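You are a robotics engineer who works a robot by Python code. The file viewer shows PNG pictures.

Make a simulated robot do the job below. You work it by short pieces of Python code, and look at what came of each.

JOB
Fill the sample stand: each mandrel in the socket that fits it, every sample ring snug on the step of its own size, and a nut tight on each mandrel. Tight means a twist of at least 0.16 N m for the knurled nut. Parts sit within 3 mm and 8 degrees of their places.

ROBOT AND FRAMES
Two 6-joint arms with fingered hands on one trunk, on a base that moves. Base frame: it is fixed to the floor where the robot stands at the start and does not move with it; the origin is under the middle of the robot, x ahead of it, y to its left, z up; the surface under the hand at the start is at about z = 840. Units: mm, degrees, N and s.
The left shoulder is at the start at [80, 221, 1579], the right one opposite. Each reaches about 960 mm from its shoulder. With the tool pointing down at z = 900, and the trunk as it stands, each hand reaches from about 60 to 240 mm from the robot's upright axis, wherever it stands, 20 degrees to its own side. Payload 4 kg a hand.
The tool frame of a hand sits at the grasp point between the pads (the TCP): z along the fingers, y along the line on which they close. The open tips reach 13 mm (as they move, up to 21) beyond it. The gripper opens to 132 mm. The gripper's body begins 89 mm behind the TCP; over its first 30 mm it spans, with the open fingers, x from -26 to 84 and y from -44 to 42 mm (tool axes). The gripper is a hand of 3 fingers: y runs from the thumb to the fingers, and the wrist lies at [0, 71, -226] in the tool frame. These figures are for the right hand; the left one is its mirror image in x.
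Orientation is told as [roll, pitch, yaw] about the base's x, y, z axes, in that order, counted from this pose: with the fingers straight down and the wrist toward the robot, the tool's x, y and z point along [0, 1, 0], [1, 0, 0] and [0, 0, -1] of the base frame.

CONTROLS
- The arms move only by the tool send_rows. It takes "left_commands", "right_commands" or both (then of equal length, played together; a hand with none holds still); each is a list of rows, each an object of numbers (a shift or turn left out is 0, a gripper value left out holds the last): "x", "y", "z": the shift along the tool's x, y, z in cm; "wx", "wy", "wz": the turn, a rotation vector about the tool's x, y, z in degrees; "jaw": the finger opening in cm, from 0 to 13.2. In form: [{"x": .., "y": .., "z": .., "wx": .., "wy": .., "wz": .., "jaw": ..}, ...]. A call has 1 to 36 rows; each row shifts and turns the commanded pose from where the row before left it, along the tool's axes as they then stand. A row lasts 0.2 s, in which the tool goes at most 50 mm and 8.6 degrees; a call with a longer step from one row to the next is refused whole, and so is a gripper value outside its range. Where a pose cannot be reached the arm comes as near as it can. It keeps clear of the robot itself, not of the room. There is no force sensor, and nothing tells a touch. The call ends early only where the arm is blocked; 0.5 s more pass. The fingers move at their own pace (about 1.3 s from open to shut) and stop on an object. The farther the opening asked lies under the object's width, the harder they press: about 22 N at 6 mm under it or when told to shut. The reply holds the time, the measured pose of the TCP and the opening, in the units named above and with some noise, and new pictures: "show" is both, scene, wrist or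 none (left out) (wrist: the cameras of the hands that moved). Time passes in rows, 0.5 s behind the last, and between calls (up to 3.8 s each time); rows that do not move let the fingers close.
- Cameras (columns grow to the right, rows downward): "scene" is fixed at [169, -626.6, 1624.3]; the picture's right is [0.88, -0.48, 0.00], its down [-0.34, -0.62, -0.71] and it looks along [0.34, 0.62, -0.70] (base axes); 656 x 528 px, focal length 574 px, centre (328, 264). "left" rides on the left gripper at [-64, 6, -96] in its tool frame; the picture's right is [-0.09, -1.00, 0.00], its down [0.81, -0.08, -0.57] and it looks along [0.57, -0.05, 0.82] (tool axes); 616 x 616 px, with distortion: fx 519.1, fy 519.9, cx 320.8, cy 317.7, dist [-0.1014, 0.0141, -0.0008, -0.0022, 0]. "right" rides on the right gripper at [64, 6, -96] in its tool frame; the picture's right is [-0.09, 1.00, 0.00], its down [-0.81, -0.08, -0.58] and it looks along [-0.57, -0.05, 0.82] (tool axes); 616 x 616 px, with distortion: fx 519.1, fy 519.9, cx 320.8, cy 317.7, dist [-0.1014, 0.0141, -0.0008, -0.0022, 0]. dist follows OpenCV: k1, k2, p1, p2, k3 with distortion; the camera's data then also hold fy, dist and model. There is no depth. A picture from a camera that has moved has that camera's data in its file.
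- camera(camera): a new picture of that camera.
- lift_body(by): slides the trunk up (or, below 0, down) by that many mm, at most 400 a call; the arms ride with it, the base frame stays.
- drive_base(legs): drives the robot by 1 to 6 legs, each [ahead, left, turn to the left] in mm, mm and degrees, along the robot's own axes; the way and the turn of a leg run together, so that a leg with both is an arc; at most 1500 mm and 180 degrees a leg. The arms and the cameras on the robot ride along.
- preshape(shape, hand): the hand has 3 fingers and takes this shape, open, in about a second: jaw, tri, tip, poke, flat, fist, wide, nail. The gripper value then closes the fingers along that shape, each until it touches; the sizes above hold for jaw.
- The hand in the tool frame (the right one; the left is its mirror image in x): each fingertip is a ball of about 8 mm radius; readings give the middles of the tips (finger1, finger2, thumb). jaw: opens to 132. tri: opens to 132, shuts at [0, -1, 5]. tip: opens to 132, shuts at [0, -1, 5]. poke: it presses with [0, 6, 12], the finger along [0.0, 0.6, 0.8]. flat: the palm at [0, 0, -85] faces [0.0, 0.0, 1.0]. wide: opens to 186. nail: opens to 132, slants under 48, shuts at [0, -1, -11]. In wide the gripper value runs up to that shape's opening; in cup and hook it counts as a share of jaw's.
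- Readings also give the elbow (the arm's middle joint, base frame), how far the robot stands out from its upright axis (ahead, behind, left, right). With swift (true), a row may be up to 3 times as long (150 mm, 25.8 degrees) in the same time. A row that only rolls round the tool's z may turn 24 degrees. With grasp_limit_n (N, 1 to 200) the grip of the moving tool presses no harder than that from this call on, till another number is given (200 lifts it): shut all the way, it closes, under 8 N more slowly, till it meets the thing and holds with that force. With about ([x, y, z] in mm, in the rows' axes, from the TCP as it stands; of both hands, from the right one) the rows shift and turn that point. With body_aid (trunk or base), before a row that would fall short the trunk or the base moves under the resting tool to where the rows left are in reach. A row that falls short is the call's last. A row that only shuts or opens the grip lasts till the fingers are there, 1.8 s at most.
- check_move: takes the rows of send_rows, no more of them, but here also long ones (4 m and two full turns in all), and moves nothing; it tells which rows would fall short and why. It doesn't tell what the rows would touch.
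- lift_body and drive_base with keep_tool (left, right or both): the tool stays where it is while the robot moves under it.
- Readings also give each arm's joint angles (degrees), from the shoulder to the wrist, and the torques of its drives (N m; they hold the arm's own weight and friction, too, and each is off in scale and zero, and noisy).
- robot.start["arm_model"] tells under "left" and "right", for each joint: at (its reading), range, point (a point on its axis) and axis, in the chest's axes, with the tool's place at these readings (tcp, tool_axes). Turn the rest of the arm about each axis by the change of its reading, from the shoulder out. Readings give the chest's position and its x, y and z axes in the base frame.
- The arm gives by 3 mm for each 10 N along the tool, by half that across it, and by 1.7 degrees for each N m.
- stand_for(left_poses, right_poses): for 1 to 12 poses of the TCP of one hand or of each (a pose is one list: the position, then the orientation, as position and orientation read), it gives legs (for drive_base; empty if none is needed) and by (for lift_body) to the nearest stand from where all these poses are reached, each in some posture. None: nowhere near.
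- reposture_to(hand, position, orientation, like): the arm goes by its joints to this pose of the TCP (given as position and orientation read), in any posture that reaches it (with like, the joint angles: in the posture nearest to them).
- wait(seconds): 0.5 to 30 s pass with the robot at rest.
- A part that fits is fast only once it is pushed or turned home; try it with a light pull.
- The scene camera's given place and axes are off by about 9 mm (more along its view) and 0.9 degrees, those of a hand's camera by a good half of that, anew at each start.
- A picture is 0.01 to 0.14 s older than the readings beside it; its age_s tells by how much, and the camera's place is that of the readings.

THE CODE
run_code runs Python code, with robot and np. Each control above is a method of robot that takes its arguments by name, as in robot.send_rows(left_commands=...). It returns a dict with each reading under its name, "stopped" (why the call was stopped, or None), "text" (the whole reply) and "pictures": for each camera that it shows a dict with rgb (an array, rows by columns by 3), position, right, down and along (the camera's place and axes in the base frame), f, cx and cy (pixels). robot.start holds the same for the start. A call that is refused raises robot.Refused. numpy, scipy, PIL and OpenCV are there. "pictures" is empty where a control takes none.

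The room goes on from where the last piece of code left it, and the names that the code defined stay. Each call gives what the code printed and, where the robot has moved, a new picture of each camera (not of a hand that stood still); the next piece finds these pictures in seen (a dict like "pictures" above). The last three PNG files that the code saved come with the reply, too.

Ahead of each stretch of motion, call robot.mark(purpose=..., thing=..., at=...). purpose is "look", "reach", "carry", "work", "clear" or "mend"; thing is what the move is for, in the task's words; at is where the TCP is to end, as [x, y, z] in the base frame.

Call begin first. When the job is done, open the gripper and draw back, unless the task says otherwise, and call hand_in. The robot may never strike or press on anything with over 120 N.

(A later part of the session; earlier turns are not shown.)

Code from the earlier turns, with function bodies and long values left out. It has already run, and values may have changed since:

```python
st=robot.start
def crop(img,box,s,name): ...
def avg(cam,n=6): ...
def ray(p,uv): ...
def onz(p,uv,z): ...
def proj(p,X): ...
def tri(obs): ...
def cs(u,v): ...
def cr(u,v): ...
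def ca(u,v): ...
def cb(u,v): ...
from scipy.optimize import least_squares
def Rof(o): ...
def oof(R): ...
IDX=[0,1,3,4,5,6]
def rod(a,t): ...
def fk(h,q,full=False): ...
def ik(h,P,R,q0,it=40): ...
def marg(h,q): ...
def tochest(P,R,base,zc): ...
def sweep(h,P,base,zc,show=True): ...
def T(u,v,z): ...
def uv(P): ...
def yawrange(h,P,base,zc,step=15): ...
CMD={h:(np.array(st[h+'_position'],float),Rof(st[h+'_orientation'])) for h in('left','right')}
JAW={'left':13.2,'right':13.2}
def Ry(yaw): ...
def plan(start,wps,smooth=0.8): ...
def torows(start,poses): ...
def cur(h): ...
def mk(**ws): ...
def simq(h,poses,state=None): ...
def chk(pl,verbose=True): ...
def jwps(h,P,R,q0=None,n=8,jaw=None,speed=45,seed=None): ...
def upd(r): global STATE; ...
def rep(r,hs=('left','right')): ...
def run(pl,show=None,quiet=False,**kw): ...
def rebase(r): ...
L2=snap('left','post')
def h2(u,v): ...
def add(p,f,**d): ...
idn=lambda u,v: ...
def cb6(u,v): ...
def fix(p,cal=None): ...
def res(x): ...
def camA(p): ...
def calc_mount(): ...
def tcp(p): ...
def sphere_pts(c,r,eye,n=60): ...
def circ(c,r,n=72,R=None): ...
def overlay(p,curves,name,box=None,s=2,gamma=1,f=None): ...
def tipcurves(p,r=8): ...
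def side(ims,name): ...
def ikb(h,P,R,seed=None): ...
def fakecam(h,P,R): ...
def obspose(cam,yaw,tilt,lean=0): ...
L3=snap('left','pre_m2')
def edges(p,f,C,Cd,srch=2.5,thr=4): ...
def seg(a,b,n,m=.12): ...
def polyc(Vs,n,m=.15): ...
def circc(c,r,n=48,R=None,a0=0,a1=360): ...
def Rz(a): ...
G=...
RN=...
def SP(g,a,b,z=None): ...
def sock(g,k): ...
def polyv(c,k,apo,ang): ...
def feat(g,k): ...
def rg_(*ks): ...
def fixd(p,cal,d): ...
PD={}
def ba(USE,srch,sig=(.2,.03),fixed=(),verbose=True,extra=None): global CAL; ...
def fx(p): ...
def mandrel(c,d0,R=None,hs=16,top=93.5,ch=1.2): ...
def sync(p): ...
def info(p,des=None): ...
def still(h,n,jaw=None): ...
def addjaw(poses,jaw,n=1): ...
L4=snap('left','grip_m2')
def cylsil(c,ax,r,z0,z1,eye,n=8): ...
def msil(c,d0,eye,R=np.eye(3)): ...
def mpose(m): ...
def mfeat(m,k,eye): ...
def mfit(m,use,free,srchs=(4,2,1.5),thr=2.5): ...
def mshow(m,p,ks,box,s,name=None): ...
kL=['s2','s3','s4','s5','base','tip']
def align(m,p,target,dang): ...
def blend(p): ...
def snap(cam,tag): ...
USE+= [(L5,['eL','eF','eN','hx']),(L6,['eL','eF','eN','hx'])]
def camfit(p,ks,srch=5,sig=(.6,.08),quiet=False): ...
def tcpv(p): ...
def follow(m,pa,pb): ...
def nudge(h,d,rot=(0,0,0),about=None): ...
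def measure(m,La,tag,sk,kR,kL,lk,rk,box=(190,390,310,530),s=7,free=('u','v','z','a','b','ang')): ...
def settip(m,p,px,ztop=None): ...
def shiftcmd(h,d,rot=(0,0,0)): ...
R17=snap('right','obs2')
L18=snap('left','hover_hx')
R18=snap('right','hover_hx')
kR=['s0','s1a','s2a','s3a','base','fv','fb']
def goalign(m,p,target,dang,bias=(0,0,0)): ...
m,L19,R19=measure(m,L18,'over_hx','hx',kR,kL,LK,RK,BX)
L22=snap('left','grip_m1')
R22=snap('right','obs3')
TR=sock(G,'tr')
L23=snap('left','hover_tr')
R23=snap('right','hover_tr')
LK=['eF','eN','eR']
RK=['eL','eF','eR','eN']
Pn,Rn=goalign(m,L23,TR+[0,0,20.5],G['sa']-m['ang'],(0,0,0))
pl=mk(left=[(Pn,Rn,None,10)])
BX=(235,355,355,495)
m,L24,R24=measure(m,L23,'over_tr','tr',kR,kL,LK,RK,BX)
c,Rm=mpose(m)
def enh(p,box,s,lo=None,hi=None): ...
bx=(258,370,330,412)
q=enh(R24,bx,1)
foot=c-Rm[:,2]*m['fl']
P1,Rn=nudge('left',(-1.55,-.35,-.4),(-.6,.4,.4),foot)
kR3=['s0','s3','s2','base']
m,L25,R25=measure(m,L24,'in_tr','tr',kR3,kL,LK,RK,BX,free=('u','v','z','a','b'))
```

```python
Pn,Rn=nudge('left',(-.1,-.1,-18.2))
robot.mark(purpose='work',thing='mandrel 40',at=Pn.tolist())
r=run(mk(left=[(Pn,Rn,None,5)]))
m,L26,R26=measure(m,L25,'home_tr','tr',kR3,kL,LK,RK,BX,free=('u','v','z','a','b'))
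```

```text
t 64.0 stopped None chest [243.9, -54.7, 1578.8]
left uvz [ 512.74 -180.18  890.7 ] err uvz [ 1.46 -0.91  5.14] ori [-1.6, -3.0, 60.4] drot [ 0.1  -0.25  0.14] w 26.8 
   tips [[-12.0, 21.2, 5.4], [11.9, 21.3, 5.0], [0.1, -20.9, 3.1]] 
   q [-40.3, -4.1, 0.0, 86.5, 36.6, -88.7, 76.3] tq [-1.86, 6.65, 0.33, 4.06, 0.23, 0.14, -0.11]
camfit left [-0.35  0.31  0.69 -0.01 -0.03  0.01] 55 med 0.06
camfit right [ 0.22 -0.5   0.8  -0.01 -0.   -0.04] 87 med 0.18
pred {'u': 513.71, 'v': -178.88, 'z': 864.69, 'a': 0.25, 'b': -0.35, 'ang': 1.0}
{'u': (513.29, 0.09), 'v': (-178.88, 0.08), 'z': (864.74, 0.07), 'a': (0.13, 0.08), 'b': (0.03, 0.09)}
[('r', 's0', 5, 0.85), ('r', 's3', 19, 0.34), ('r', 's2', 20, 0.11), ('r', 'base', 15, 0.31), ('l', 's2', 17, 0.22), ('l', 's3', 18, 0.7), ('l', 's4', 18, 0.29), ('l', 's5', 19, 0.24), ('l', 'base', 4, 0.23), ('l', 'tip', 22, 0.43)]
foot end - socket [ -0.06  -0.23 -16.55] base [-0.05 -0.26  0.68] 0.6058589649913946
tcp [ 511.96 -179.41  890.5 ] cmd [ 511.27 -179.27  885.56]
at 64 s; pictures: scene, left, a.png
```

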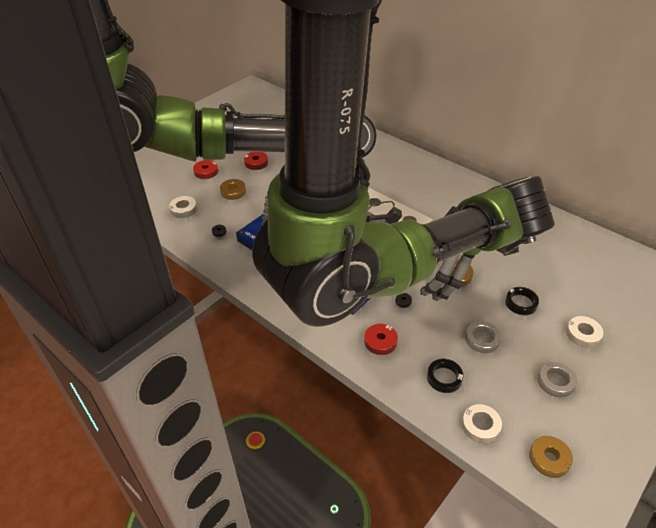

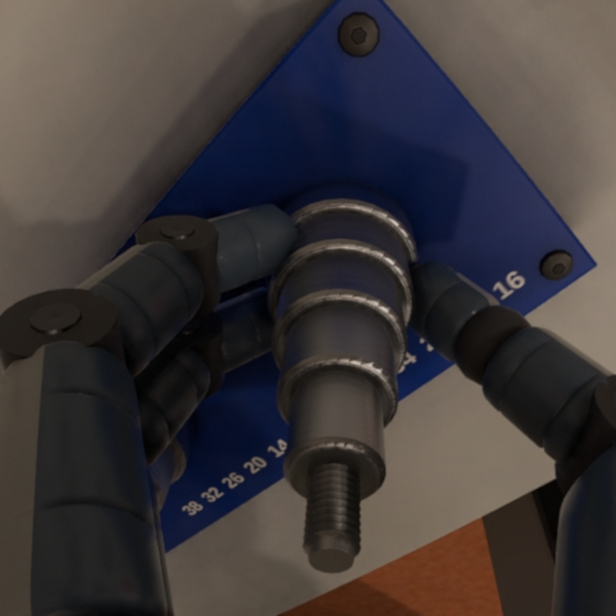

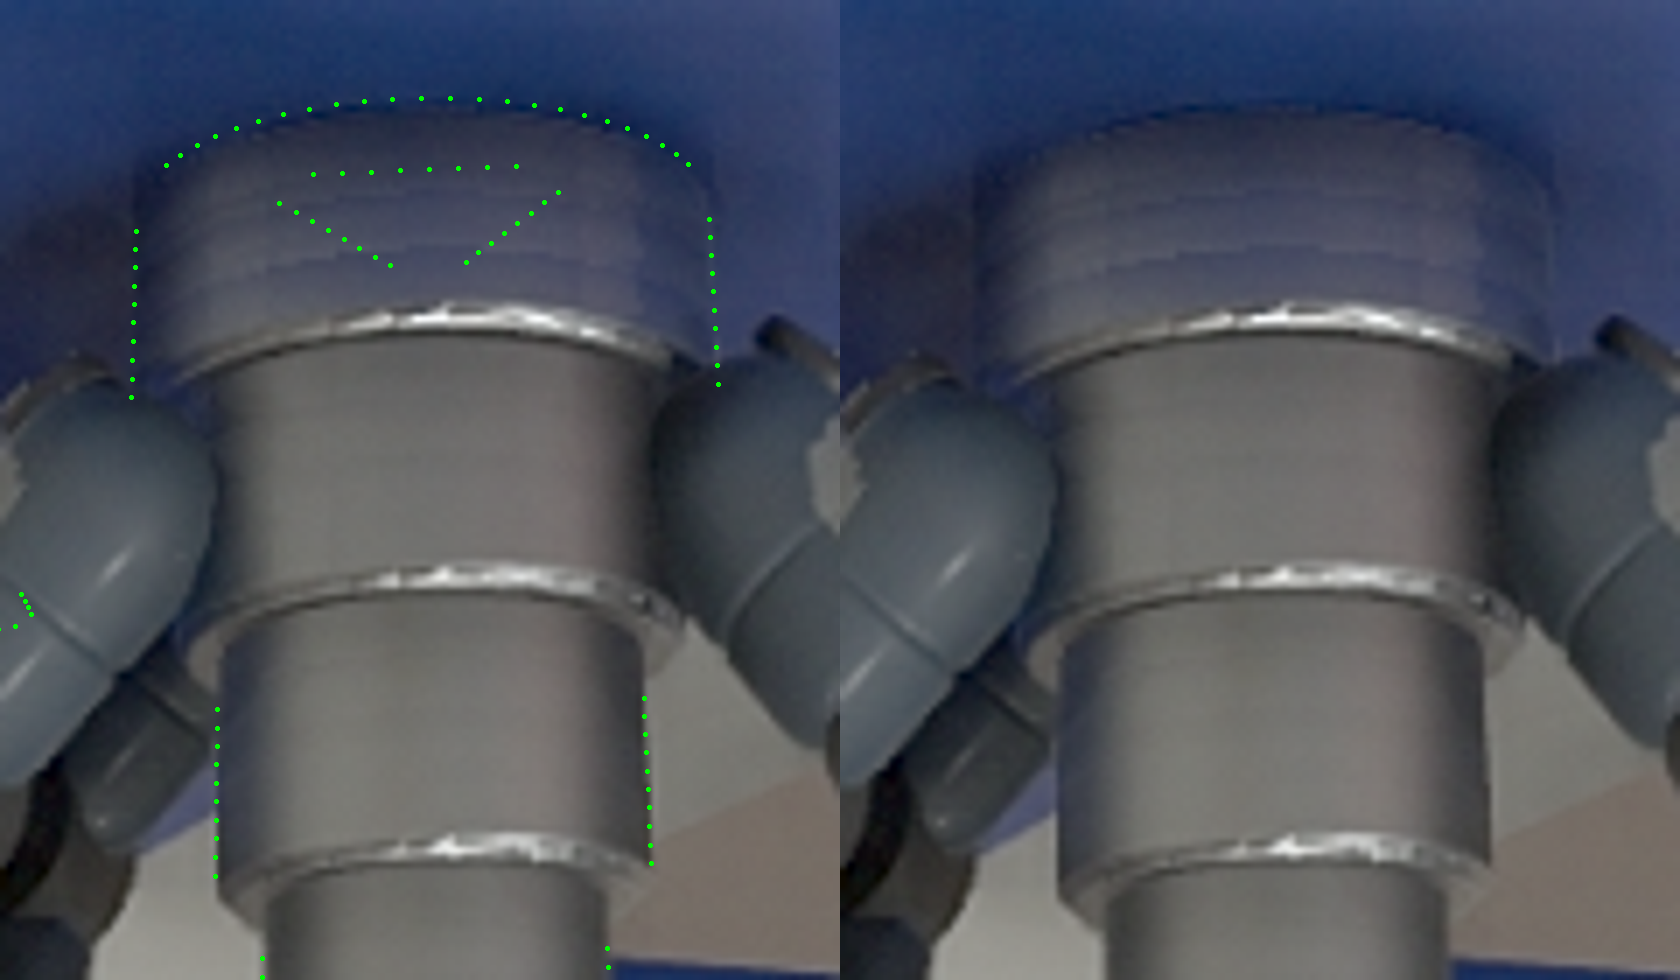

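```python
def intool(p,px,x):
    P,R=tcp(p); f=fix(p); o=R.T@(f['position']-P); d=R.T@ray(f,px)[0]; return o+d*(x-o[0])/d[0]
print('L jaw55 joints',intool(L3,(115,231),-21),intool(L3,(0,325),-22),'rims',intool(L3,(73,238),-21))
print('L jaw30 joints',intool(L4,(176,232),-21),intool(L4,(52,318),-22),intool(L4,(0,335),-22))
print('L open',intool(L2,(3,232),-21))
print('L thumb jaw55',[intool(L3,q,0) for q in((545,345),(616,345),(575,320))])
print('R thumb jaw76',[intool(R17,q,0) for q in((100,340),(48,398),(20,365),(0,392))])
print('R finger jaw76',[intool(R17,q,12) for q in((545,258),(615,240))])
USE+=[(R18,['eL','eF','eR','hx','tr']),(R23,['eL','eF','eR','eN','tr']),(L18,['eF','eN','tr']),(L19,['eF','eN','tr']),(L23,['eF','eN','eR']),(L24,['eF','eN','eR']),(L22,rg_('32','42')),(R22,['in3'])]
ba(USE,2,sig=(.55,.08),fixed=('tz','n1u','n1v'),extra=lambda cal,g:[(g['SL']-299.6)/.3,(g['sz']-864)/1.,(g['sp']-100)/.05])
```

```text
L jaw55 joints [-21.    47.12 -14.82] [-22.    52.83 -47.23] rims [-21.    53.72 -18.73]
L jaw30 joints [-21.    35.74 -13.46] [-22.    46.38 -44.73] [-22.    51.73 -49.4 ]
L open [-21.    67.41 -18.19]
L thumb jaw55 [array([  0.  , -45.2 , -13.07]), array([  0.  , -63.97, -11.18]), array([  0.  , -57.33,  -1.85])]
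R thumb jaw76 [array([ -0.  , -47.04,   1.99]), array([ -0.  , -51.3 , -15.85]), array([  0.  , -62.75,  -4.8 ]), array([  0.  , -63.  , -13.16])]
R finger jaw76 [array([12.  , 45.56, -0.18]), array([12.  , 61.87,  4.74])]
{'scene': array([-2.26,  0.25, 13.39,  0.01, -0.95, -0.16]), 'left': array([-5.47,  0.97, -8.13, -0.23, -0.15,  0.15]), 'right': array([ 1.13, -5.26,  9.23,  0.25, -0.12,  0.37])} 
sd [1.52 1.52 1.32 0.1  0.11 0.1  0.45 0.62 0.73 0.08 0.07 0.07 0.44 0.66 0.64 0.05 0.07 0.07]
{'su': (507.56, 0.37), 'sv': (-78.64, 0.34), 'sa': (0.66, 0.08), 'sz': (864.03, 0.78), 'SL': (299.63, 0.18), 'SW': (99.54, 0.11), 'du': (4.82, 0.05), 'sp': (99.99, 0.05), 'a_sq': (8.18, 0.07), 'a_hx': (9.15, 0.04), 'a_tr': (7.18, 0.04), 'rh': (15.72, 0.8), 'Ro': (27.64, 0.04), 'rc': (0.51, 0.03), 'nh': (15.01, 0.82), 'nr': (4.36, 0.06), '14u': (445.64, 0.4), '14v': (-302.36, 0.37), '20u': (439.41, 0.7), '20v': (-611.28, 0.6), '22u': (662.6, 0.4), '22v': (-314.49, 0.39), '26u': (684.77, 0.65), '26v': (-550.82, 0.57), '28u': (448.04, 0.67), '28v': (230.76, 0.64), '30u': (420.09, 0.6), '30v': (-510.82, 0.51), '34u': (565.31, 0.62), '34v': (-559.52, 0.54), '36u': (562.07, 0.46), '36v': (-428.43, 0.41), '38u': (455.39, 0.5), '38v': (-423.23, 0.44), '40u': (678.46, 0.52), '40v': (-438.12, 0.47), '42u': (620.36, 0.43), '42v': (-18.67, 0.37), '32u': (719.63, 0.54), '32v': (112.03, 0.47), '24u': (558.96, 0.65), '24v': (197.2, 0.69), 'r1u': (567.64, 0.88), 'r1v': (299.94, 0.8), 'r2u': (667.45, 0.85), 'r2v': (238.27, 0.81), 'n2u': (668.83, 0.38), 'n2v': (-241.54, 0.4), 'n3u': (539.79, 0.39), 'n3v': (-280.04, 0.36)}
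right start [ 0.08  0.33 -0.27 -0.    0.02  0.01] 786 med 0.19
right predrive [-0.22 -0.34  0.18  0.03 -0.    0.01] 84 med 0.38
right post [-0.28  0.37 -0.3  -0.03 -0.06 -0.01] 463 med 0.24
right obs1 [ 0.11  0.46 -0.06  0.01 -0.    0.04] 294 med 0.21
left predrive [ 0.22  0.01 -0.09 -0.    0.01  0.08] 115 med 0.15
left post [-0.28  0.15 -0.15 -0.03 -0.01  0.01] 363 med 0.16
left pre_m2 [ 0.15 -0.29 -0.07  0.02  0.02 -0.02] 81 med 0.15
scene start [-0.01  0.    0.05  0.   -0.01 -0.  ] 1279 med 0.23
left hover_sq [ 0.27  0.21  0.08 -0.01  0.    0.03] 57 med 0.12
left over_sq [-0.65  0.13 -0.5  -0.01 -0.03 -0.01] 33 med 0.31
right hover_hx [ 0.19 -0.51  0.04 -0.03  0.06 -0.05] 113 med 0.26
right hover_tr [ 0.11 -0.05  0.54  0.01 -0.02  0.01] 118 med 0.23
left hover_hx [-0.31 -0.3   0.26  0.02 -0.03 -0.02] 43 med 0.18
left over_hx [ 0.14  0.3  -0.13 -0.01  0.01 -0.01] 39 med 0.08
left hover_tr [ 0.06  0.21  0.08 -0.02  0.02 -0.02] 35 med 0.11
left over_tr [ 0.07 -0.43  0.42  0.02 -0.01 -0.01] 56 med 0.09
left grip_m1 [ 0.28  0.03  0.02  0.02  0.03 -0.02] 52 med 0.33
right obs3 [ 0.02 -0.3  -0.06  0.02  0.   -0.  ] 9 med 0.13
at 64 s; pictures: none, as the robot has not moved
```

```python
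LOOSE={k:T(G[k+'u'],G[k+'v'],840) for k in list(RN)+['n1','n2','n3']}
ZG=856.
def pickpose(h,k,yaw,z=ZG):
    R=Ry(yaw); return LOOSE[k]+[0,0,z-840]-R@np.array([0,.5,0]),R
def gap(k,yaw,jaw=72):
    P,R=pickpose('left',k,yaw); g=[]
    for t in([12,jaw/2+8,0],[-12,jaw/2+8,0],[0,-jaw/2-9,0],[12,jaw/2+16,0],[-12,jaw/2+16,0],[0,-jaw/2-17,0]):
        q=P+R@np.array(t,float); g+=[np.linalg.norm((q-c)[:2])-9-(14 if n[0]=='n' else 28) for n,c in LOOSE.items() if n!=k]
    return round(min(g),1)
def pad(pl):
    n=max(len(p) for p in pl.values()); return {h:p+[p[-1]]*(n-len(p)) for h,p in pl.items()}
Pn,Rn=nudge('left',(0,0,4))
robot.mark(purpose='clear',thing='mandrel 40',at=(Pn+[0,0,90]).tolist())
r=run({'left':[(Pn,Rn,15),(Pn,Rn,50)]},quiet=True)
shiftcmd('left',(.2,0,.5),(.12,-.1,.1)); shiftcmd('right',(.2,.2,-.4),(0,-.3,.04))
P0,R0_=CMD['left']; Pl,Rl=pickpose('left','42',100); Pr,Rr=pickpose('right','38',-115); print(gap('42',100),gap('38',-115))
pl=mk(left=[(P0+[0,0,50],None,50,25),(P0+T(15,15,92),None,56,35),(Pl+T(0,-15,118),Rl,72,45),(Pl+[0,0,50],Rl,72,35),(Pl,Rl,72,18)],
      right=[(Pr+T(15,15,65),Rr,72,30),(Pr+[0,0,35],Rr,72,20),(Pr,Rr,72,14)])
chk(pl,False)
pl={h:addjaw(p,38) for h,p in pl.items()}
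robot.mark(purpose='reach',thing='sample rings 42 and 38',at=Pl.tolist())
r=run(pl)
LG=snap('left','grip42');RG=snap('right','grip38'); info(LG);info(RG)
def ringc(c,size,R=None):
    R=np.eye(3) if R is None else R
    return [circ(c,27.7,R=R),circ(c,size/2+.5,R=R),(circ(c-16*R[:,2],27.7,R=R),(255,255,0))]
side([overlay(LG,ringc(LOOSE['42']+[0,0,15.8],42)+tipcurves(LG),None,(100,100,560,480),1.9,.5),overlay(RG,ringc(LOOSE['38']+[0,0,15.8],38)+tipcurves(RG),None,(80,100,540,480),1.9,.5)],'a.png')
```

```text
86.9 6.4
check: right hand would fall short: row 6, 7 (row 6: the arm would meet the robot's body; short by 14.0 mm and 3.0 degrees; another posture of the arm reaches the last pose; with body_aid the robot looks for a place from which the rows are in reach)
left fingertips at the last pose, as now bent (base frame): [[583.0, 232.0, 849.0], [562.0, 220.0, 849.0], [606.0, 167.0, 851.0]]
right fingertips at the last pose, as now bent (base frame): [[583.0, -286.0, 851.0], [559.0, -284.0, 851.0], [578.0, -192.0, 852.0]]
left 19 max err 0.0 min margin 13 end [ -6.  -5.  81.  42. -69.  93.]
right 19 max err 0.0 min margin 24 end [ 43. -25.  97.  38. -87.  65.]
t 67.0 stopped None chest [245.0, -55.3, 1578.8]
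left uvz [ 539.47 -144.22  980.9 ] err uvz [ -80.98 -125.05  124.9 ] ori [-1.9, -2.3, 69.6] drot [  1.77  -2.52 -50.73] w 57.9 
   tips [[-12.3, 37.2, 5.5], [11.8, 36.9, 4.9], [-0.1, -38.1, 4.2]] 
   q [-32.0, -6.8, 0.0, 104.2, 38.1, -100.0, 86.3] tq [-1.12, 6.35, 0.29, 6.66, 0.07, -0.06, 0.06]
right uvz [ 487.01 -392.12  917.3 ] err uvz [31.41 30.66 61.3 ] ori [-4.2, 1.0, -99.3] drot [ 2.82  3.27 -4.56] w 71.4 
   tips [[12.0, 44.1, 5.4], [-12.5, 43.8, 5.5], [-0.2, -45.2, 4.0]] 
   q [32.5, -25.9, 0.0, 108.2, 40.8, -89.0, 85.7] tq [-0.43, 0.19, -0.8, 3.89, 0.45, -0.27, -0.05]
left grip42 tcp [ 539.51 -144.37  980.24] err [ -80.94 -125.2   124.24] drot [  1.69  -2.4  -50.71] yaw 49.3
right grip38 tcp [ 486.34 -392.84  918.03] err [30.74 29.94 62.03] drot [ 2.88  3.29 -4.57] yaw -119.6
at 67 s; pictures: scene, right, left, a.png
```

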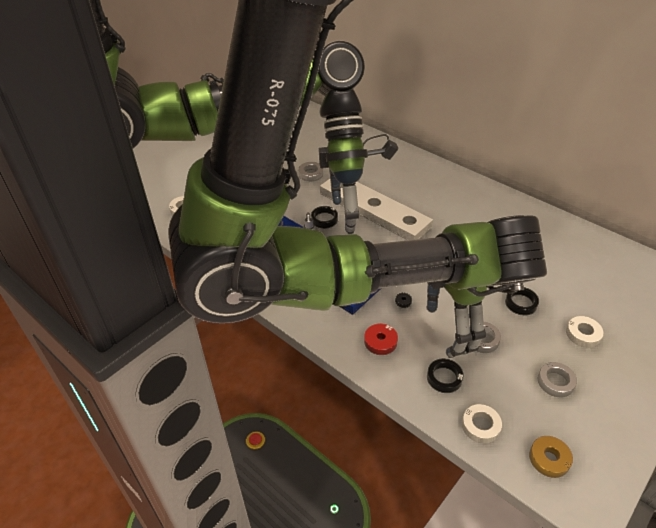

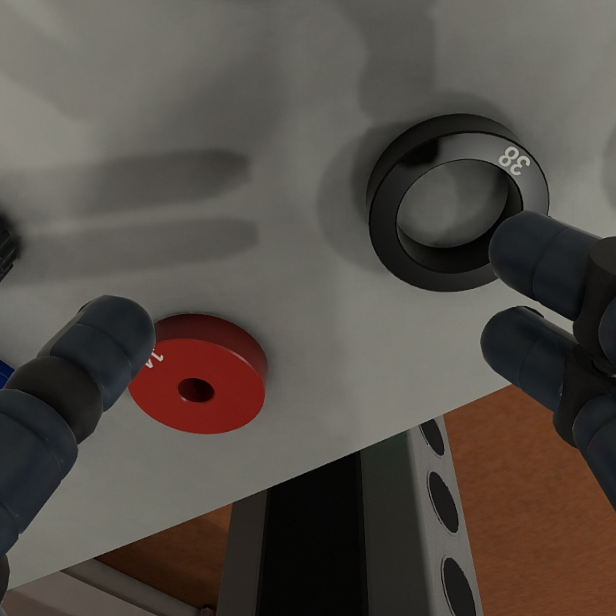

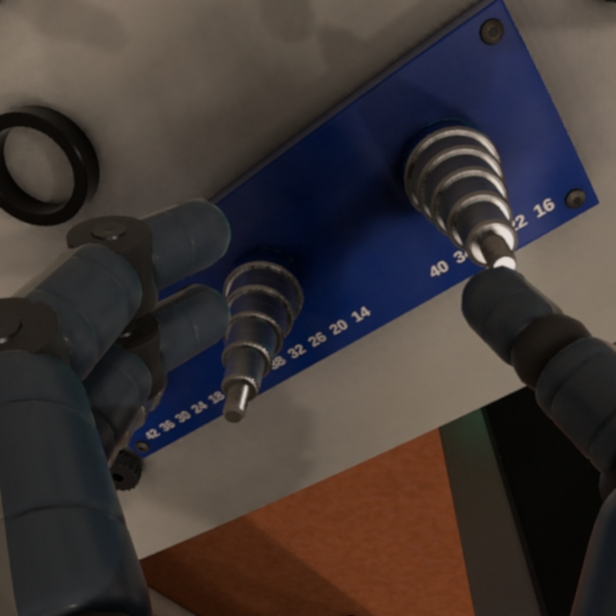

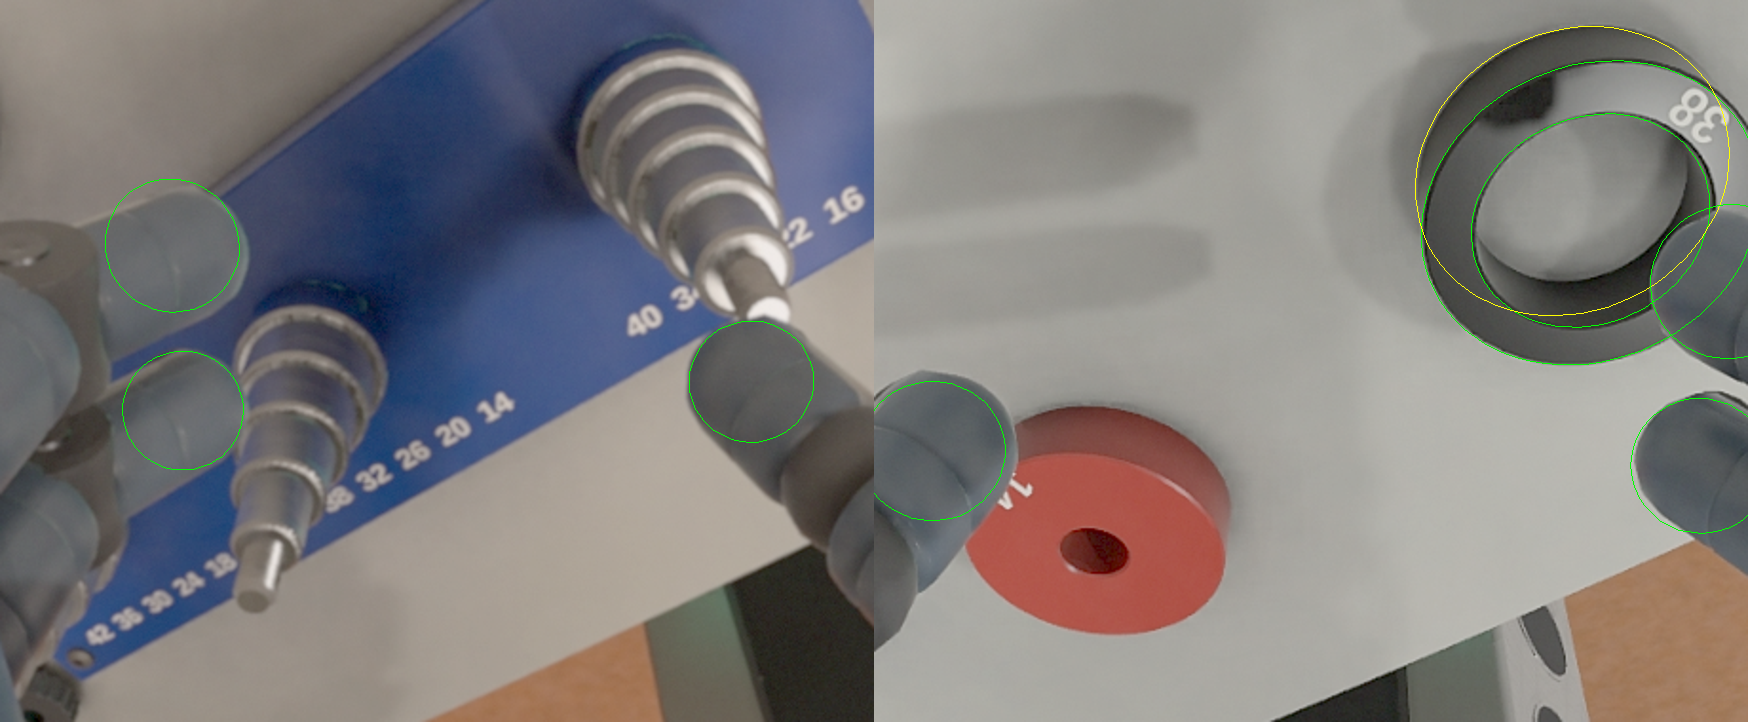

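```python
print(r['text'][:600]); print([k for k in r if k not in st])
print('left row6',uv(pl['left'][5][0]),oof(pl['left'][5][1]),'right row 5,6',uv(pl['right'][4][0]),uv(pl['right'][5][0]),oof(pl['right'][5][1]))
camfit(LG,['eF','eN','eR']); camfit(RG,rg_('38','14'))
print(uv(tcpv(LG)[0]),oof(tcpv(LG)[1]),uv(tcpv(RG)[0]),oof(tcpv(RG)[1]))
CMD['left']=tcpv(LG);CMD['right']=tcpv(RG); JAW['left']=pl['left'][5][2]/10; JAW['right']=7.2
def quick(h,wps):
    poses=[(P,R,72) for P,R in wps]
    t=robot.check_move(**{h+'_commands':torows(cur(h),poses)})['text'].split('\n')[0]
    return t[:130]
for k in ('38','14','30','20'):
    for yaw in (-60,-75,-90,-105,-120,-135,-150):
        P,R=pickpose('right',k,yaw)
        print(k,yaw,gap(k,yaw),np.round(ikb('right',P,R)[0][IDX]),quick('right',[(P+[0,0,50],R),(P,R)]))
```

```text
t: 67.0
left_position: [556.0, 51.9, 980.9]
left_orientation: [-1.9, -2.3, 69.6]
left_gripper_width: 57.9
left_shape: jaw
left_fingertips: [[-12.3, 37.2, 5.5], [11.8, 36.9, 4.9], [-0.1, -38.1, 4.2]]
left_joint angles: [-32.0, -6.8, 0.0, 104.2, 38.1, -100.0, 86.3]
left_joint torques: [-1.12, 6.35, 0.29, 6.66, 0.07, -0.06, 0.06]
left_elbow: [233.8, 178.0, 1202.4]
right_position: [592.8, -198.8, 917.3]
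right_orientation: [-4.2, 1.0, -99.3]
right_gripper_width: 71.4
right_shape: jaw
right_fingertips: [[12.0, 44.1, 5.4], [-12.5, 43.8, 5.5], [-0.2, -45.2, 4.0]]
right_joint angles: [32.5, -25.9, 0.0,
['right hand out of reach, approached as far as the arm can', "left joints allow a turn about the tool's z of", "right joints allow a turn about the tool's z of"]
left row6 [ 541.46 -143.52  980.78] [-1.47 -2.36 69.91] right row 5,6 [ 497.97 -381.97  919.22] [ 478.45 -400.42  918.97] [ -1.97   0.5  -97.09]
camfit left [-0.59 -0.58 -0.49  0.   -0.04 -0.08] 76 med 0.08
camfit right [-0.49  0.02  1.14 -0.    0.02 -0.08] 138 med 0.40
[ 540.53 -144.26  980.35] [-1.81 -2.27 69.66] [ 485.99 -392.03  917.18] [ -4.25   1.08 -99.24]
38 -60 25.7 [  32.  -18.   92.   19. -110.   29.] right hand would fall short: row 1 (row 1: joint 5 at its end (1 is at the shoulder); short by 6.0 mm and 7.0 degrees; another pos
38 -75 13.8 [  36.  -19.   93.   25. -105.   39.] every row is in reach
38 -90 6.0 [  39.  -21.   95.   30. -100.   49.] every row is in reach
38 -105 5.2 [ 42. -23.  96.  35. -93.  59.] right hand would fall short: row 1 (row 1: the arm would meet the robot's body; short by 41.0 mm and 15.0 degrees; another posture
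38 -120 5.0 [ 44. -26.  97.  39. -84.  68.] right hand would fall short: row 1 (row 1: the arm would meet the robot's body; short by 44.0 mm and 4.0 degrees; no clear posture
38 -135 6.3 [ 45. -28.  99.  42. -75.  78.] right hand would fall short: row 1, 2 (row 1: the arm would meet the robot's body; short by 44.0 mm and 16.0 degrees; no clear pos
38 -150 14.6 [ 44. -31. 100.  43. -64.  89.] right hand would fall short: row 1, 2 (row 1: the arm would meet the robot's body; short by 44.0 mm and 31.0 degrees; no clear pos
14 -60 33.5 [  2. -24.  97.  33. -95.  55.] right hand would fall short: row 1, 2 (row 1: the arm would meet the robot's body; short by 99.0 mm and 59.0 degrees; another post
14 -75 31.5 [  4. -27.  98.  37. -87.  64.] right hand would fall short: row 1, 2 (row 1: the arm would meet the robot's body; short by 99.0 mm and 44.0 degrees; another post
14 -90 32.4 [  6. -29.  99.  41. -78.  73.] right hand would fall short: row 1, 2 (row 1: the arm would meet the robot's body; short by 99.0 mm and 29.0 degrees; another post
14 -105 32.0 [  6. -32. 101.  43. -68.  83.] right hand would fall short: row 1, 2 (row 1: the arm would meet the robot's body; short by 99.0 mm and 16.0 degrees; another post
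14 -120 37.6 [  3. -34. 102.  44. -56.  96.] right hand would fall short: row 1, 2 (row 1: the arm would meet the robot's body; short by 99.0 mm and 4.0 degrees; another postu
14 -135 35.4 [ -2. -36. 102.  40. -42. 113.] right hand would fall short: row 1, 2 (row 1: the arm would meet the robot's body; short by 99.0 mm and 16.0 degrees; another post
14 -150 25.0 [-11. -37. 103.  24. -30. 144.] right hand would fall short: row 1, 2 (row 1: the arm would meet the robot's body; short by 99.0 mm and 31.0 degrees; another post
30 -60 13.0 [  52.  -13.   88.    6. -115.    9.] right hand would fall short: row 1, 2 (row 1: joint 5 at its end (1 is at the shoulder); short by 57.0 mm and 25.0 degrees; anothe
30 -75 13.8 [  56.  -14.   89.   13. -113.   20.] right hand would fall short: row 1 (row 1: joint 5 at its end (1 is at the shoulder); short by 41.0 mm and 13.0 degrees; another p
30 -90 12.1 [  60.  -15.   90.   20. -110.   32.] right hand would fall short: row 1 (row 1: joint 5 at its end (1 is at the shoulder); short by 15.0 mm and 3.0 degrees; another po
30 -105 4.8 [  63.  -17.   91.   26. -105.   42.] every row is in reach
30 -120 5.1 [ 66. -19.  93.  32. -99.  52.] every row is in reach
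30 -135 12.8 [ 68. -21.  94.  36. -91.  62.] right hand would fall short: row 1, 2 (row 1: the arm would meet the robot's body; short by 134.0 mm and 16.0 degrees; another pos
30 -150 24.8 [ 69. -23.  96.  40. -82.  72.] right hand would fall short: row 1, 2 (row 1: the arm would meet the robot's body; short by 135.0 mm and 31.0 degrees; another pos
20 -60 17.6 [  60.    1.   74.    0. -115.    1.] right hand would fall short: row 1, 2 (row 1: joint 5 at its end (1 is at the shoulder); short by 121.0 mm and 33.0 degrees; no cl
20 -75 12.1 [  62.    1.   75.    9. -114.   14.] right hand would fall short: row 1, 2 (row 1: joint 5 at its end (1 is at the shoulder); short by 100.0 mm and 20.0 degrees; anoth
20 -90 13.8 [  65.   -0.   76.   17. -112.   26.] right hand would fall short: row 1 (row 1: joint 5 at its end (1 is at the shoulder); short by 72.0 mm and 10.0 degrees; another p
20 -105 22.0 [  68.   -2.   77.   24. -108.   38.] every row is in reach
20 -120 34.1 [  70.   -4.   79.   30. -102.   50.] every row is in reach
20 -135 47.8 [ 72.  -6.  82.  35. -95.  61.] every row is in reach
20 -150 46.4 [ 73.  -9.  84.  39. -87.  71.] every row is in reach
at 67 s; pictures: scene
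```

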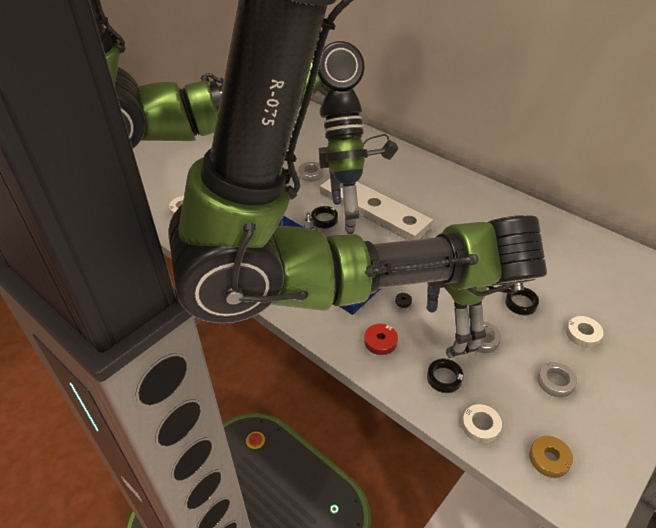

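```python
def q2(h,wps):
    t=quick(h,wps)
    return 'ok' if t.startswith('every') else t[t.find('row '):][:60]
viaR=[(T(560,-400,940),Ry(-100))]; viaL=[(T(600,80,990),Ry(100))]
for h,ks,via,ys in(('right',['38','14','30','40','34','36','26','22','n2','n3'],viaR,(-65,-80,-95,-110,-125)),('left',['28','24','r1','r2','32','n1'],viaL,(70,85,100,115,130))):
    for k in ks:
        o=[]
        for yaw in ys:
            P,R=pickpose(h,k,yaw); s=q2(h,via+[(P+[0,0,40],R),(P,R),(P+[0,0,40],R)])
            o.append((yaw,gap(k,yaw),'ok' if s=='ok' else ('body' if 'body' in s else s[-28:-12])))
        print(h,k,o)
for h,via,ys in(('right',viaR,(-45,-60,-75,-90,-105,-120)),('left',viaL,(45,60,75,90,105,120,135))):
    for k in('sq','hx','tr'):
        o=[]
        for yaw in ys:
            c=sock(G,k); R=Ry(yaw)
            s=q2(h,(via if h=='left' else via+[(T(580,-330,1000),Ry(-95))])+[(c+[0,0,131],R),(c+[0,0,16],R)]) if not(h=='right' and False) else ''
            o.append((yaw,'ok' if s=='ok' else s[-40:]))
        print(h,k,o)
```

```text
right 38 [(-65, np.float64(21.5), 'ok'), (-80, np.float64(10.6), 'ok'), (-95, np.float64(4.8), 'ok'), (-110, np.float64(6.8), 'body'), (-125, np.float64(4.6), 'body')]
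right 14 [(-65, np.float64(32.1), 'ok'), (-80, np.float64(32.2), 'ok'), (-95, np.float64(31.6), 'ok'), (-110, np.float64(33.2), 'ok'), (-125, np.float64(40.6), 'ok')]
right 30 [(-65, np.float64(12.4), 'end (1 is at the'), (-80, np.float64(14.8), 'end (1 is at the'), (-95, np.float64(9.0), 'ok'), (-110, np.float64(4.0), 'ok'), (-125, np.float64(7.0), 'ok')]
right 40 [(-65, np.float64(24.1), 'ok'), (-80, np.float64(23.6), 'ok'), (-95, np.float64(23.4), 'ok'), (-110, np.float64(24.5), 'ok'), (-125, np.float64(31.7), 'ok')]
right 34 [(-65, np.float64(47.8), 'end (1 is at the'), (-80, np.float64(41.6), 'ok'), (-95, np.float64(41.2), 'ok'), (-110, np.float64(46.6), 'ok'), (-125, np.float64(51.1), 'ok')]
right 36 [(-65, np.float64(42.7), 'ok'), (-80, np.float64(41.5), 'ok'), (-95, np.float64(41.9), 'ok'), (-110, np.float64(42.2), 'ok'), (-125, np.float64(41.6), 'ok')]
right 26 [(-65, np.float64(29.2), 'ok'), (-80, np.float64(23.1), 'ok'), (-95, np.float64(23.4), 'ok'), (-110, np.float64(30.1), 'ok'), (-125, np.float64(41.2), 'ok')]
right 22 [(-65, np.float64(14.8), 'ok'), (-80, np.float64(2.5), 'ok'), (-95, np.float64(-3.3), 'ok'), (-110, np.float64(2.7), 'ok'), (-125, np.float64(15.0), 'ok')]
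right n2 [(-65, np.float64(-9.7), 'ok'), (-80, np.float64(-16.6), 'ok'), (-95, np.float64(-12.3), 'ok'), (-110, np.float64(-16.5), 'ok'), (-125, np.float64(-9.6), 'ok')]
right n3 [(-65, np.float64(53.5), 'ok'), (-80, np.float64(55.7), 'ok'), (-95, np.float64(43.9), 'ok'), (-110, np.float64(31.9), 'ok'), (-125, np.float64(19.3), 'ok')]
left 28 [(70, np.float64(46.6), 'end (1 is at the'), (85, np.float64(41.4), 'ok'), (100, np.float64(42.6), 'ok'), (115, np.float64(49.8), 'ok'), (130, np.float64(39.9), 'ok')]
left 24 [(70, np.float64(13.3), 'ok'), (85, np.float64(15.9), 'ok'), (100, np.float64(13.3), 'ok'), (115, np.float64(17.6), 'ok'), (130, np.float64(27.4), 'ok')]
left r1 [(70, np.float64(16.3), 'end (1 is at the'), (85, np.float64(12.6), 'ok'), (100, np.float64(16.2), 'ok'), (115, np.float64(25.6), 'ok'), (130, np.float64(31.6), 'ok')]
left r2 [(70, np.float64(53.7), 'ok'), (85, np.float64(55.5), 'ok'), (100, np.float64(43.1), 'ok'), (115, np.float64(33.1), 'ok'), (130, np.float64(27.8), 'ok')]
left 32 [(70, np.float64(57.1), 'ok'), (85, np.float64(49.4), 'ok'), (100, np.float64(46.7), 'ok'), (115, np.float64(48.2), 'ok'), (130, np.float64(47.0), 'ok')]
left n1 [(70, np.float64(28.3), 'ok'), (85, np.float64(28.6), 'body'), (100, np.float64(27.8), 'body'), (115, np.float64(29.7), 'body'), (130, np.float64(37.5), 'body')]
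right sq [(-45, ' arm would meet the other arm; short by '), (-60, ' arm would meet the other arm; short by '), (-75, ' arm would meet the other arm; short by '), (-90, ' arm would meet the other arm; short by '), (-105, ' arm would meet the other arm; short by '), (-120, ' arm would meet the other arm; short by ')]
right hx [(-45, ' arm would meet the other arm; short by '), (-60, ' arm would meet the other arm; short by '), (-75, ' arm would meet the other arm; short by '), (-90, ' arm would meet the other arm; short by '), (-105, ' arm would meet the other arm; short by '), (-120, ' arm would meet the other arm; short by ')]
right tr [(-45, 'm would meet the other arm; short by 86.'), (-60, 'm would meet the other arm; short by 64.'), (-75, 'm would meet the other arm; short by 58.'), (-90, 'm would meet the other arm; short by 58.'), (-105, 'm would meet the other arm; short by 58.'), (-120, 'm would meet the other arm; short by 59.')]
left sq [(45, 'nt 5 at its end (1 is at the shoulder); '), (60, 'ok'), (75, 'ok'), (90, 'ok'), (105, 'ok'), (120, 'ok'), (135, 'ok')]
left hx [(45, 'ok'), (60, 'ok'), (75, 'ok'), (90, 'ok'), (105, 'ok'), (120, 'ok'), (135, 'ok')]
left tr [(45, 'ok'), (60, 'ok'), (75, 'ok'), (90, 'ok'), (105, 'ok'), (120, 'ok'), (135, 'nt 6 at its end (1 is at the shoulder); ')]
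at 67 s; pictures: scene
```

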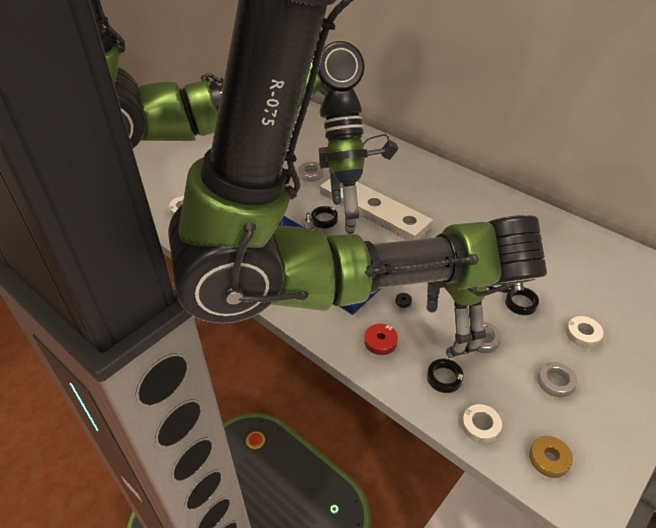

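```python
def okpl(pl,verbose=True):
    t=robot.check_move(**{h+'_commands':torows(cur(h),p[:36]) for h,p in pl.items()})['text']
    good=t.startswith('every row')
    if not good and verbose: print('CHECK FAILED',[l for l in t.split('\n') if 'fingertips' not in l])
    return good
def go(pl,**kw):
    pl=pad(pl)
    if not okpl(pl): raise RuntimeError('not sent')
    r=run(pl,**kw)
    odd=[k for k in r if k not in st]
    if odd or r['stopped']: print('NOTE',[(k,r[k]) for k in odd],r['stopped']); raise RuntimeError('call ended early')
    return r
Pl,Rl=pickpose('left','42',100); Pr,Rr=pickpose('right','38',-78)
pl=mk(left=[(Pl+T(0,-15,112),Rl,72,45),(Pl+[0,0,50],Rl,72,35),(Pl,Rl,72,18)],
      right=[(Pr+T(14,14,48),Ry(-88),72,30),(Pr+[0,0,30],Rr,72,20),(Pr,Rr,72,12)])
pl={h:addjaw(p,38) for h,p in pl.items()}
robot.mark(purpose='reach',thing='sample rings 42 and 38',at=Pl.tolist())
r=go(pl)
LG=snap('left','grip42');RG=snap('right','grip38'); info(LG);info(RG)
side([overlay(LG,ringc(LOOSE['42']+[0,0,15.8],42)+tipcurves(LG),None,(100,100,560,480),1.9,.5),overlay(RG,ringc(LOOSE['38']+[0,0,15.8],38)+tipcurves(RG),None,(80,100,540,480),1.9,.5)],'a.png')
```

```text
t 71.3 stopped None chest [245.1, -55.2, 1578.8]
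left uvz [619.38 -18.43 856.7 ] err uvz [-1.07  0.74  0.7 ] ori [0.2, -0.3, 120.4] drot [0.26 0.25 0.1 ] w 48.8 
   tips [[-12.3, 34.3, 4.5], [12.6, 33.4, 5.1], [-0.3, -30.9, 3.0]] 
   q [-6.5, -5.9, 0.0, 82.0, 41.2, -69.1, 93.4] tq [-0.69, 7.06, 0.28, 5.98, 0.16, -0.14, 0.04]
right uvz [ 458.21 -423.58  858.2 ] err uvz [ 2.92 -0.84  2.2 ] ori [-0.1, 0.1, -58.1] drot [ 0.08  0.12 -0.4 ] w 48.8 
   tips [[12.4, 32.7, 4.9], [-12.3, 33.6, 5.1], [-0.1, -31.5, 3.5]] 
   q [37.1, -20.0, 0.0, 94.2, 26.1, -104.7, 41.3] tq [-0.09, 1.93, -0.88, 3.71, 0.35, -0.51, -0.06]
NOTE [("left joints allow a turn about the tool's z of", [290.0, -50.0]), ("right joints allow a turn about the tool's z of", [40.0, -220.0])] None
Traceback (most recent call last):
  File "code59", line 19, in <module>
    r=go(pl)
  File "code59", line 12, in go
    if odd or r['stopped']: print('NOTE',[(k,r[k]) for k in odd],r['stopped']); raise RuntimeError('call ended early')
                                                                                ^^^^^^^^^^^^^^^^^^^^^^^^^^^^^^^^^^^^^^
RuntimeError: call ended early
at 71 s; pictures: scene, right, left
```

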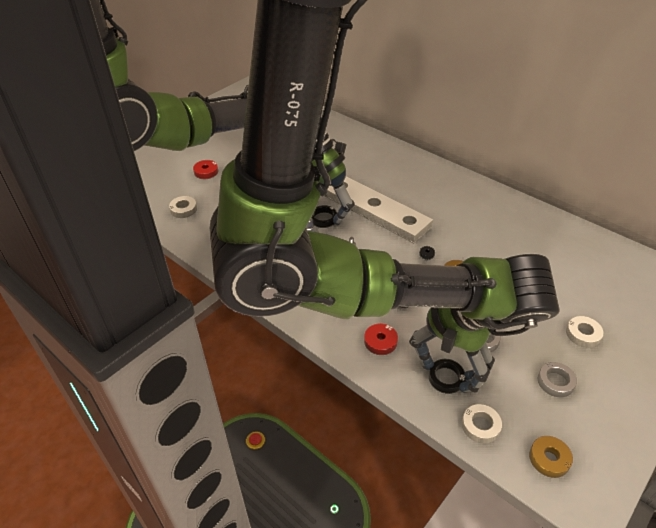

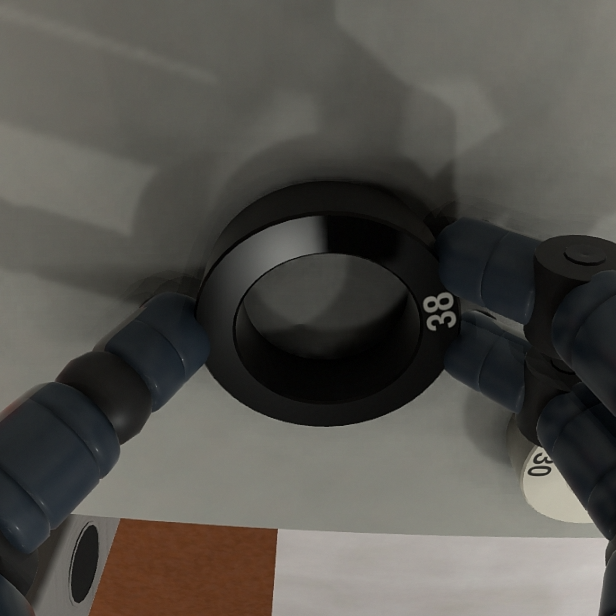

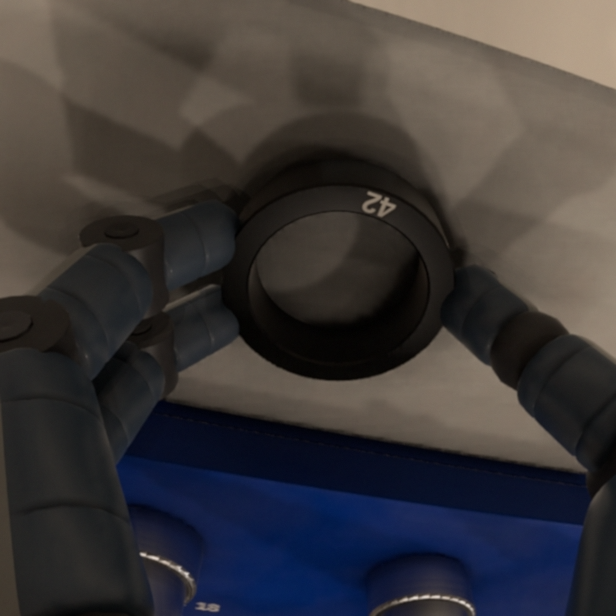

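```python
def go(pl,**kw):
    pl=pad(pl)
    if not okpl(pl): raise RuntimeError('not sent')
    r=run(pl,**kw)
    odd=[k for k in r if k not in st and 'allow a turn' not in k]
    if odd or r['stopped']: print('NOTE',[(k,r[k]) for k in odd],r['stopped']); raise RuntimeError('call ended early')
    return r
def segdist(eye,Q,a,b):
    """least distance of the sight lines eye->Q from the segment a-b (sampled), only in front of Q"""
    d=Q-eye; L=np.linalg.norm(d,axis=1); d=d/L[:,None]; best=np.full(len(Q),1e9)
    for s in np.linspace(0,1,8):
        c=a+(b-a)*s-eye; t=np.clip(d@c,0,L); best=np.minimum(best,np.linalg.norm(c-d*t[:,None],axis=1))
    return best
def fingerocc(p,Q):
    h=p['cam']; P,R=tcp(p); eye=fix(p)['position']; occ=np.zeros(len(Q),bool)
    for t in p['state'][h+'_fingertips']:
        t=np.array(t); sg=np.sign(t[1]); j1=t+[0,sg*(12+(35-abs(t[1]))*.15),-19]; j2=np.array([t[0],sg*(abs(t[1])*.45+37),-48]); j3=np.array([t[0],sg*36,-92])
        for a,b,r_ in((t,j1,9.5),(j1,j2,12),(j2,j3,13)): occ|=segdist(eye,Q,P+R@a,P+R@b)<r_
    return occ
def cylocc(eye,Q,c,r,z0,z1):
    occ=np.zeros(len(Q),bool); d=Q-eye
    for z in np.linspace(z0,z1,7):
        t=(c[2]+z-eye[2])/d[:,2]; X_=eye+d*t[:,None]; occ|=(t<1-1e-3)&(t>0)&(np.linalg.norm(X_[:,:2]-c[:2],axis=1)<r)
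    return occ
D0={'sq':42,'hx':38,'tr':40}; LEVEL={'sq':0,'hx':0,'tr':0}
def mandocc(eye,Q,skip=None,m=.8):
    occ=np.zeros(len(Q),bool)
    for k,d0 in D0.items():
        if k==skip: continue
        c=sock(G,k)
        for i in range(5): occ|=cylocc(eye,Q,c,(28 if i<LEVEL[k] else d0/2-3*i)+m,16*i,16*i+16)
        occ|=cylocc(eye,Q,c,4+m,80,94)
    return occ
RD=dict(Ro=27.75,rc=.6,H=15.7)
def rfeat(g,k,eye):
    c,R=mpose(g); az=np.degrees(np.arctan2(*(eye-c)[[1,0]]))
    if k=='o': return circc(c,g['Ro'],90,R)
    if k=='i': return circc(c,g['size']/2+g['rc'],60,R)
    if k=='bo': return circc(c-R[:,2]*g['H'],g['Ro']+.1,30,R,az-55,az+55)
def rshow(g,p,ks,box,s,extra=[],gamma=.5):
    f=fx(p); return overlay(p,[q[None] for k in ks for q in rfeat(g,k,f['position'])[0]]+extra,None,box,s,gamma,f)
def gam(p,g=.6):
    q=dict(p); q['rgb']=255*(p['rgb']/255.)**g; return q
def rfit(g,p,free,ks=('o','i','bo'),srchs=(8,4,2,1.5),quiet=False):
    f=fx(p); eye=f['position']; pg=gam(p)
    for s in srchs:
        E=[]
        for k in ks:
            C,Cd=rfeat(g,k,eye); i,w,n=edges(pg,f,C,Cd,srch=s,thr=1.5); keep=~(fingerocc(p,C[i])|mandocc(eye,C[i]))
            E.append((k,i[keep],w[keep],n[keep]))
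        x0=np.array([g[k] for k in free])
        def rs(x,parts=False):
            gg=dict(g); gg.update(zip(free,x)); r=[((proj(f,rfeat(gg,k,eye)[0][i]).reshape(-1,2)-w)*n).sum(1) for k,i,w,n in E]
            if parts: return r
            r=np.concatenate(r)/max(.5,s/3); return np.r_[np.sign(r)*np.sqrt(np.log1p(r*r)),(x-x0)/4]
        so=least_squares(rs,x0); g.update(zip(free,so.x))
    sd=np.sqrt(np.diag(np.linalg.pinv(so.jac.T@so.jac)))
    if not quiet: print({k:(round(float(g[k]),2),round(float(s),2)) for k,s in zip(free,sd)},[(e[0],len(r),round(float(np.median(np.abs(r))),2)) for e,r in zip(E,rs(so.x,True)) if len(r)])
    return g
def inhand(g,p):
    P,R=tcpv(p); c,Rg=mpose(g); return R.T@(c-P),R.T@Rg[:,2]
LG=snap('left','grip42');RG=snap('right','grip38'); info(LG);info(RG)
HELD={}
for p,k in((LG,'42'),(RG,'38')):
    w=uv(LOOSE[k]); g=dict(RD,u=w[0],v=w[1],z=855.8,a=0.,b=0.,size=RN[k])
    g=rfit(g,p,['u','v','z'],srchs=(14,8,4)); g=rfit(g,p,['u','v','z','a','b','rc','H'],srchs=(3,2,1.5)); print(k,w,inhand(g,p)); HELD[p['cam']]=(g,p)
side([rshow(HELD['left'][0],LG,('o','i','bo'),(190,130,490,430),3),rshow(HELD['right'][0],RG,('o','i','bo'),(180,150,480,450),3)],'a.png')
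```

```text
left grip42 tcp [618.44 -18.62 856.96] err [-2.01  0.54  0.96] drot [0.23 0.3  0.08] yaw 100.1
right grip38 tcp [ 457.79 -423.52  858.64] err [ 2.51 -0.78  2.64] drot [-0.    0.09 -0.4 ] yaw -78.4
{'u': (618.44, 0.09), 'v': (-16.93, 0.06), 'z': (855.82, 0.16)} [('o', 70, 0.57), ('i', 60, 1.09), ('bo', 26, 1.39)]
{'u': (618.5, 0.08), 'v': (-16.82, 0.04), 'z': (856.29, 0.14), 'a': (-0.06, 0.14), 'b': (-1.43, 0.16), 'rc': (0.75, 0.03), 'H': (15.99, 0.26)} [('o', 68, 0.17), ('i', 48, 0.37), ('bo', 22, 0.54)]
42 [620.36 -18.67 840.  ] (array([-0.38,  1.76,  0.68]), array([ 0.03,  0.01, -1.  ]))
{'u': (455.7, 0.09), 'v': (-425.99, 0.05), 'z': (857.14, 0.14)} [('o', 70, 1.76), ('i', 60, 0.83), ('bo', 27, 0.52)]
{'u': (455.23, 0.07), 'v': (-426.25, 0.02), 'z': (856.81, 0.1), 'a': (1.26, 0.1), 'b': (-1.13, 0.12), 'rc': (1.07, 0.02), 'H': (16.67, 0.15)} [('o', 69, 0.14), ('i', 57, 0.19), ('bo', 28, 0.31)]
38 [ 455.39 -423.23  840.  ] (array([-3.06,  2.17,  1.84]), array([-0.03,  0.02, -1.  ]))
at 71 s; pictures: a.png
```

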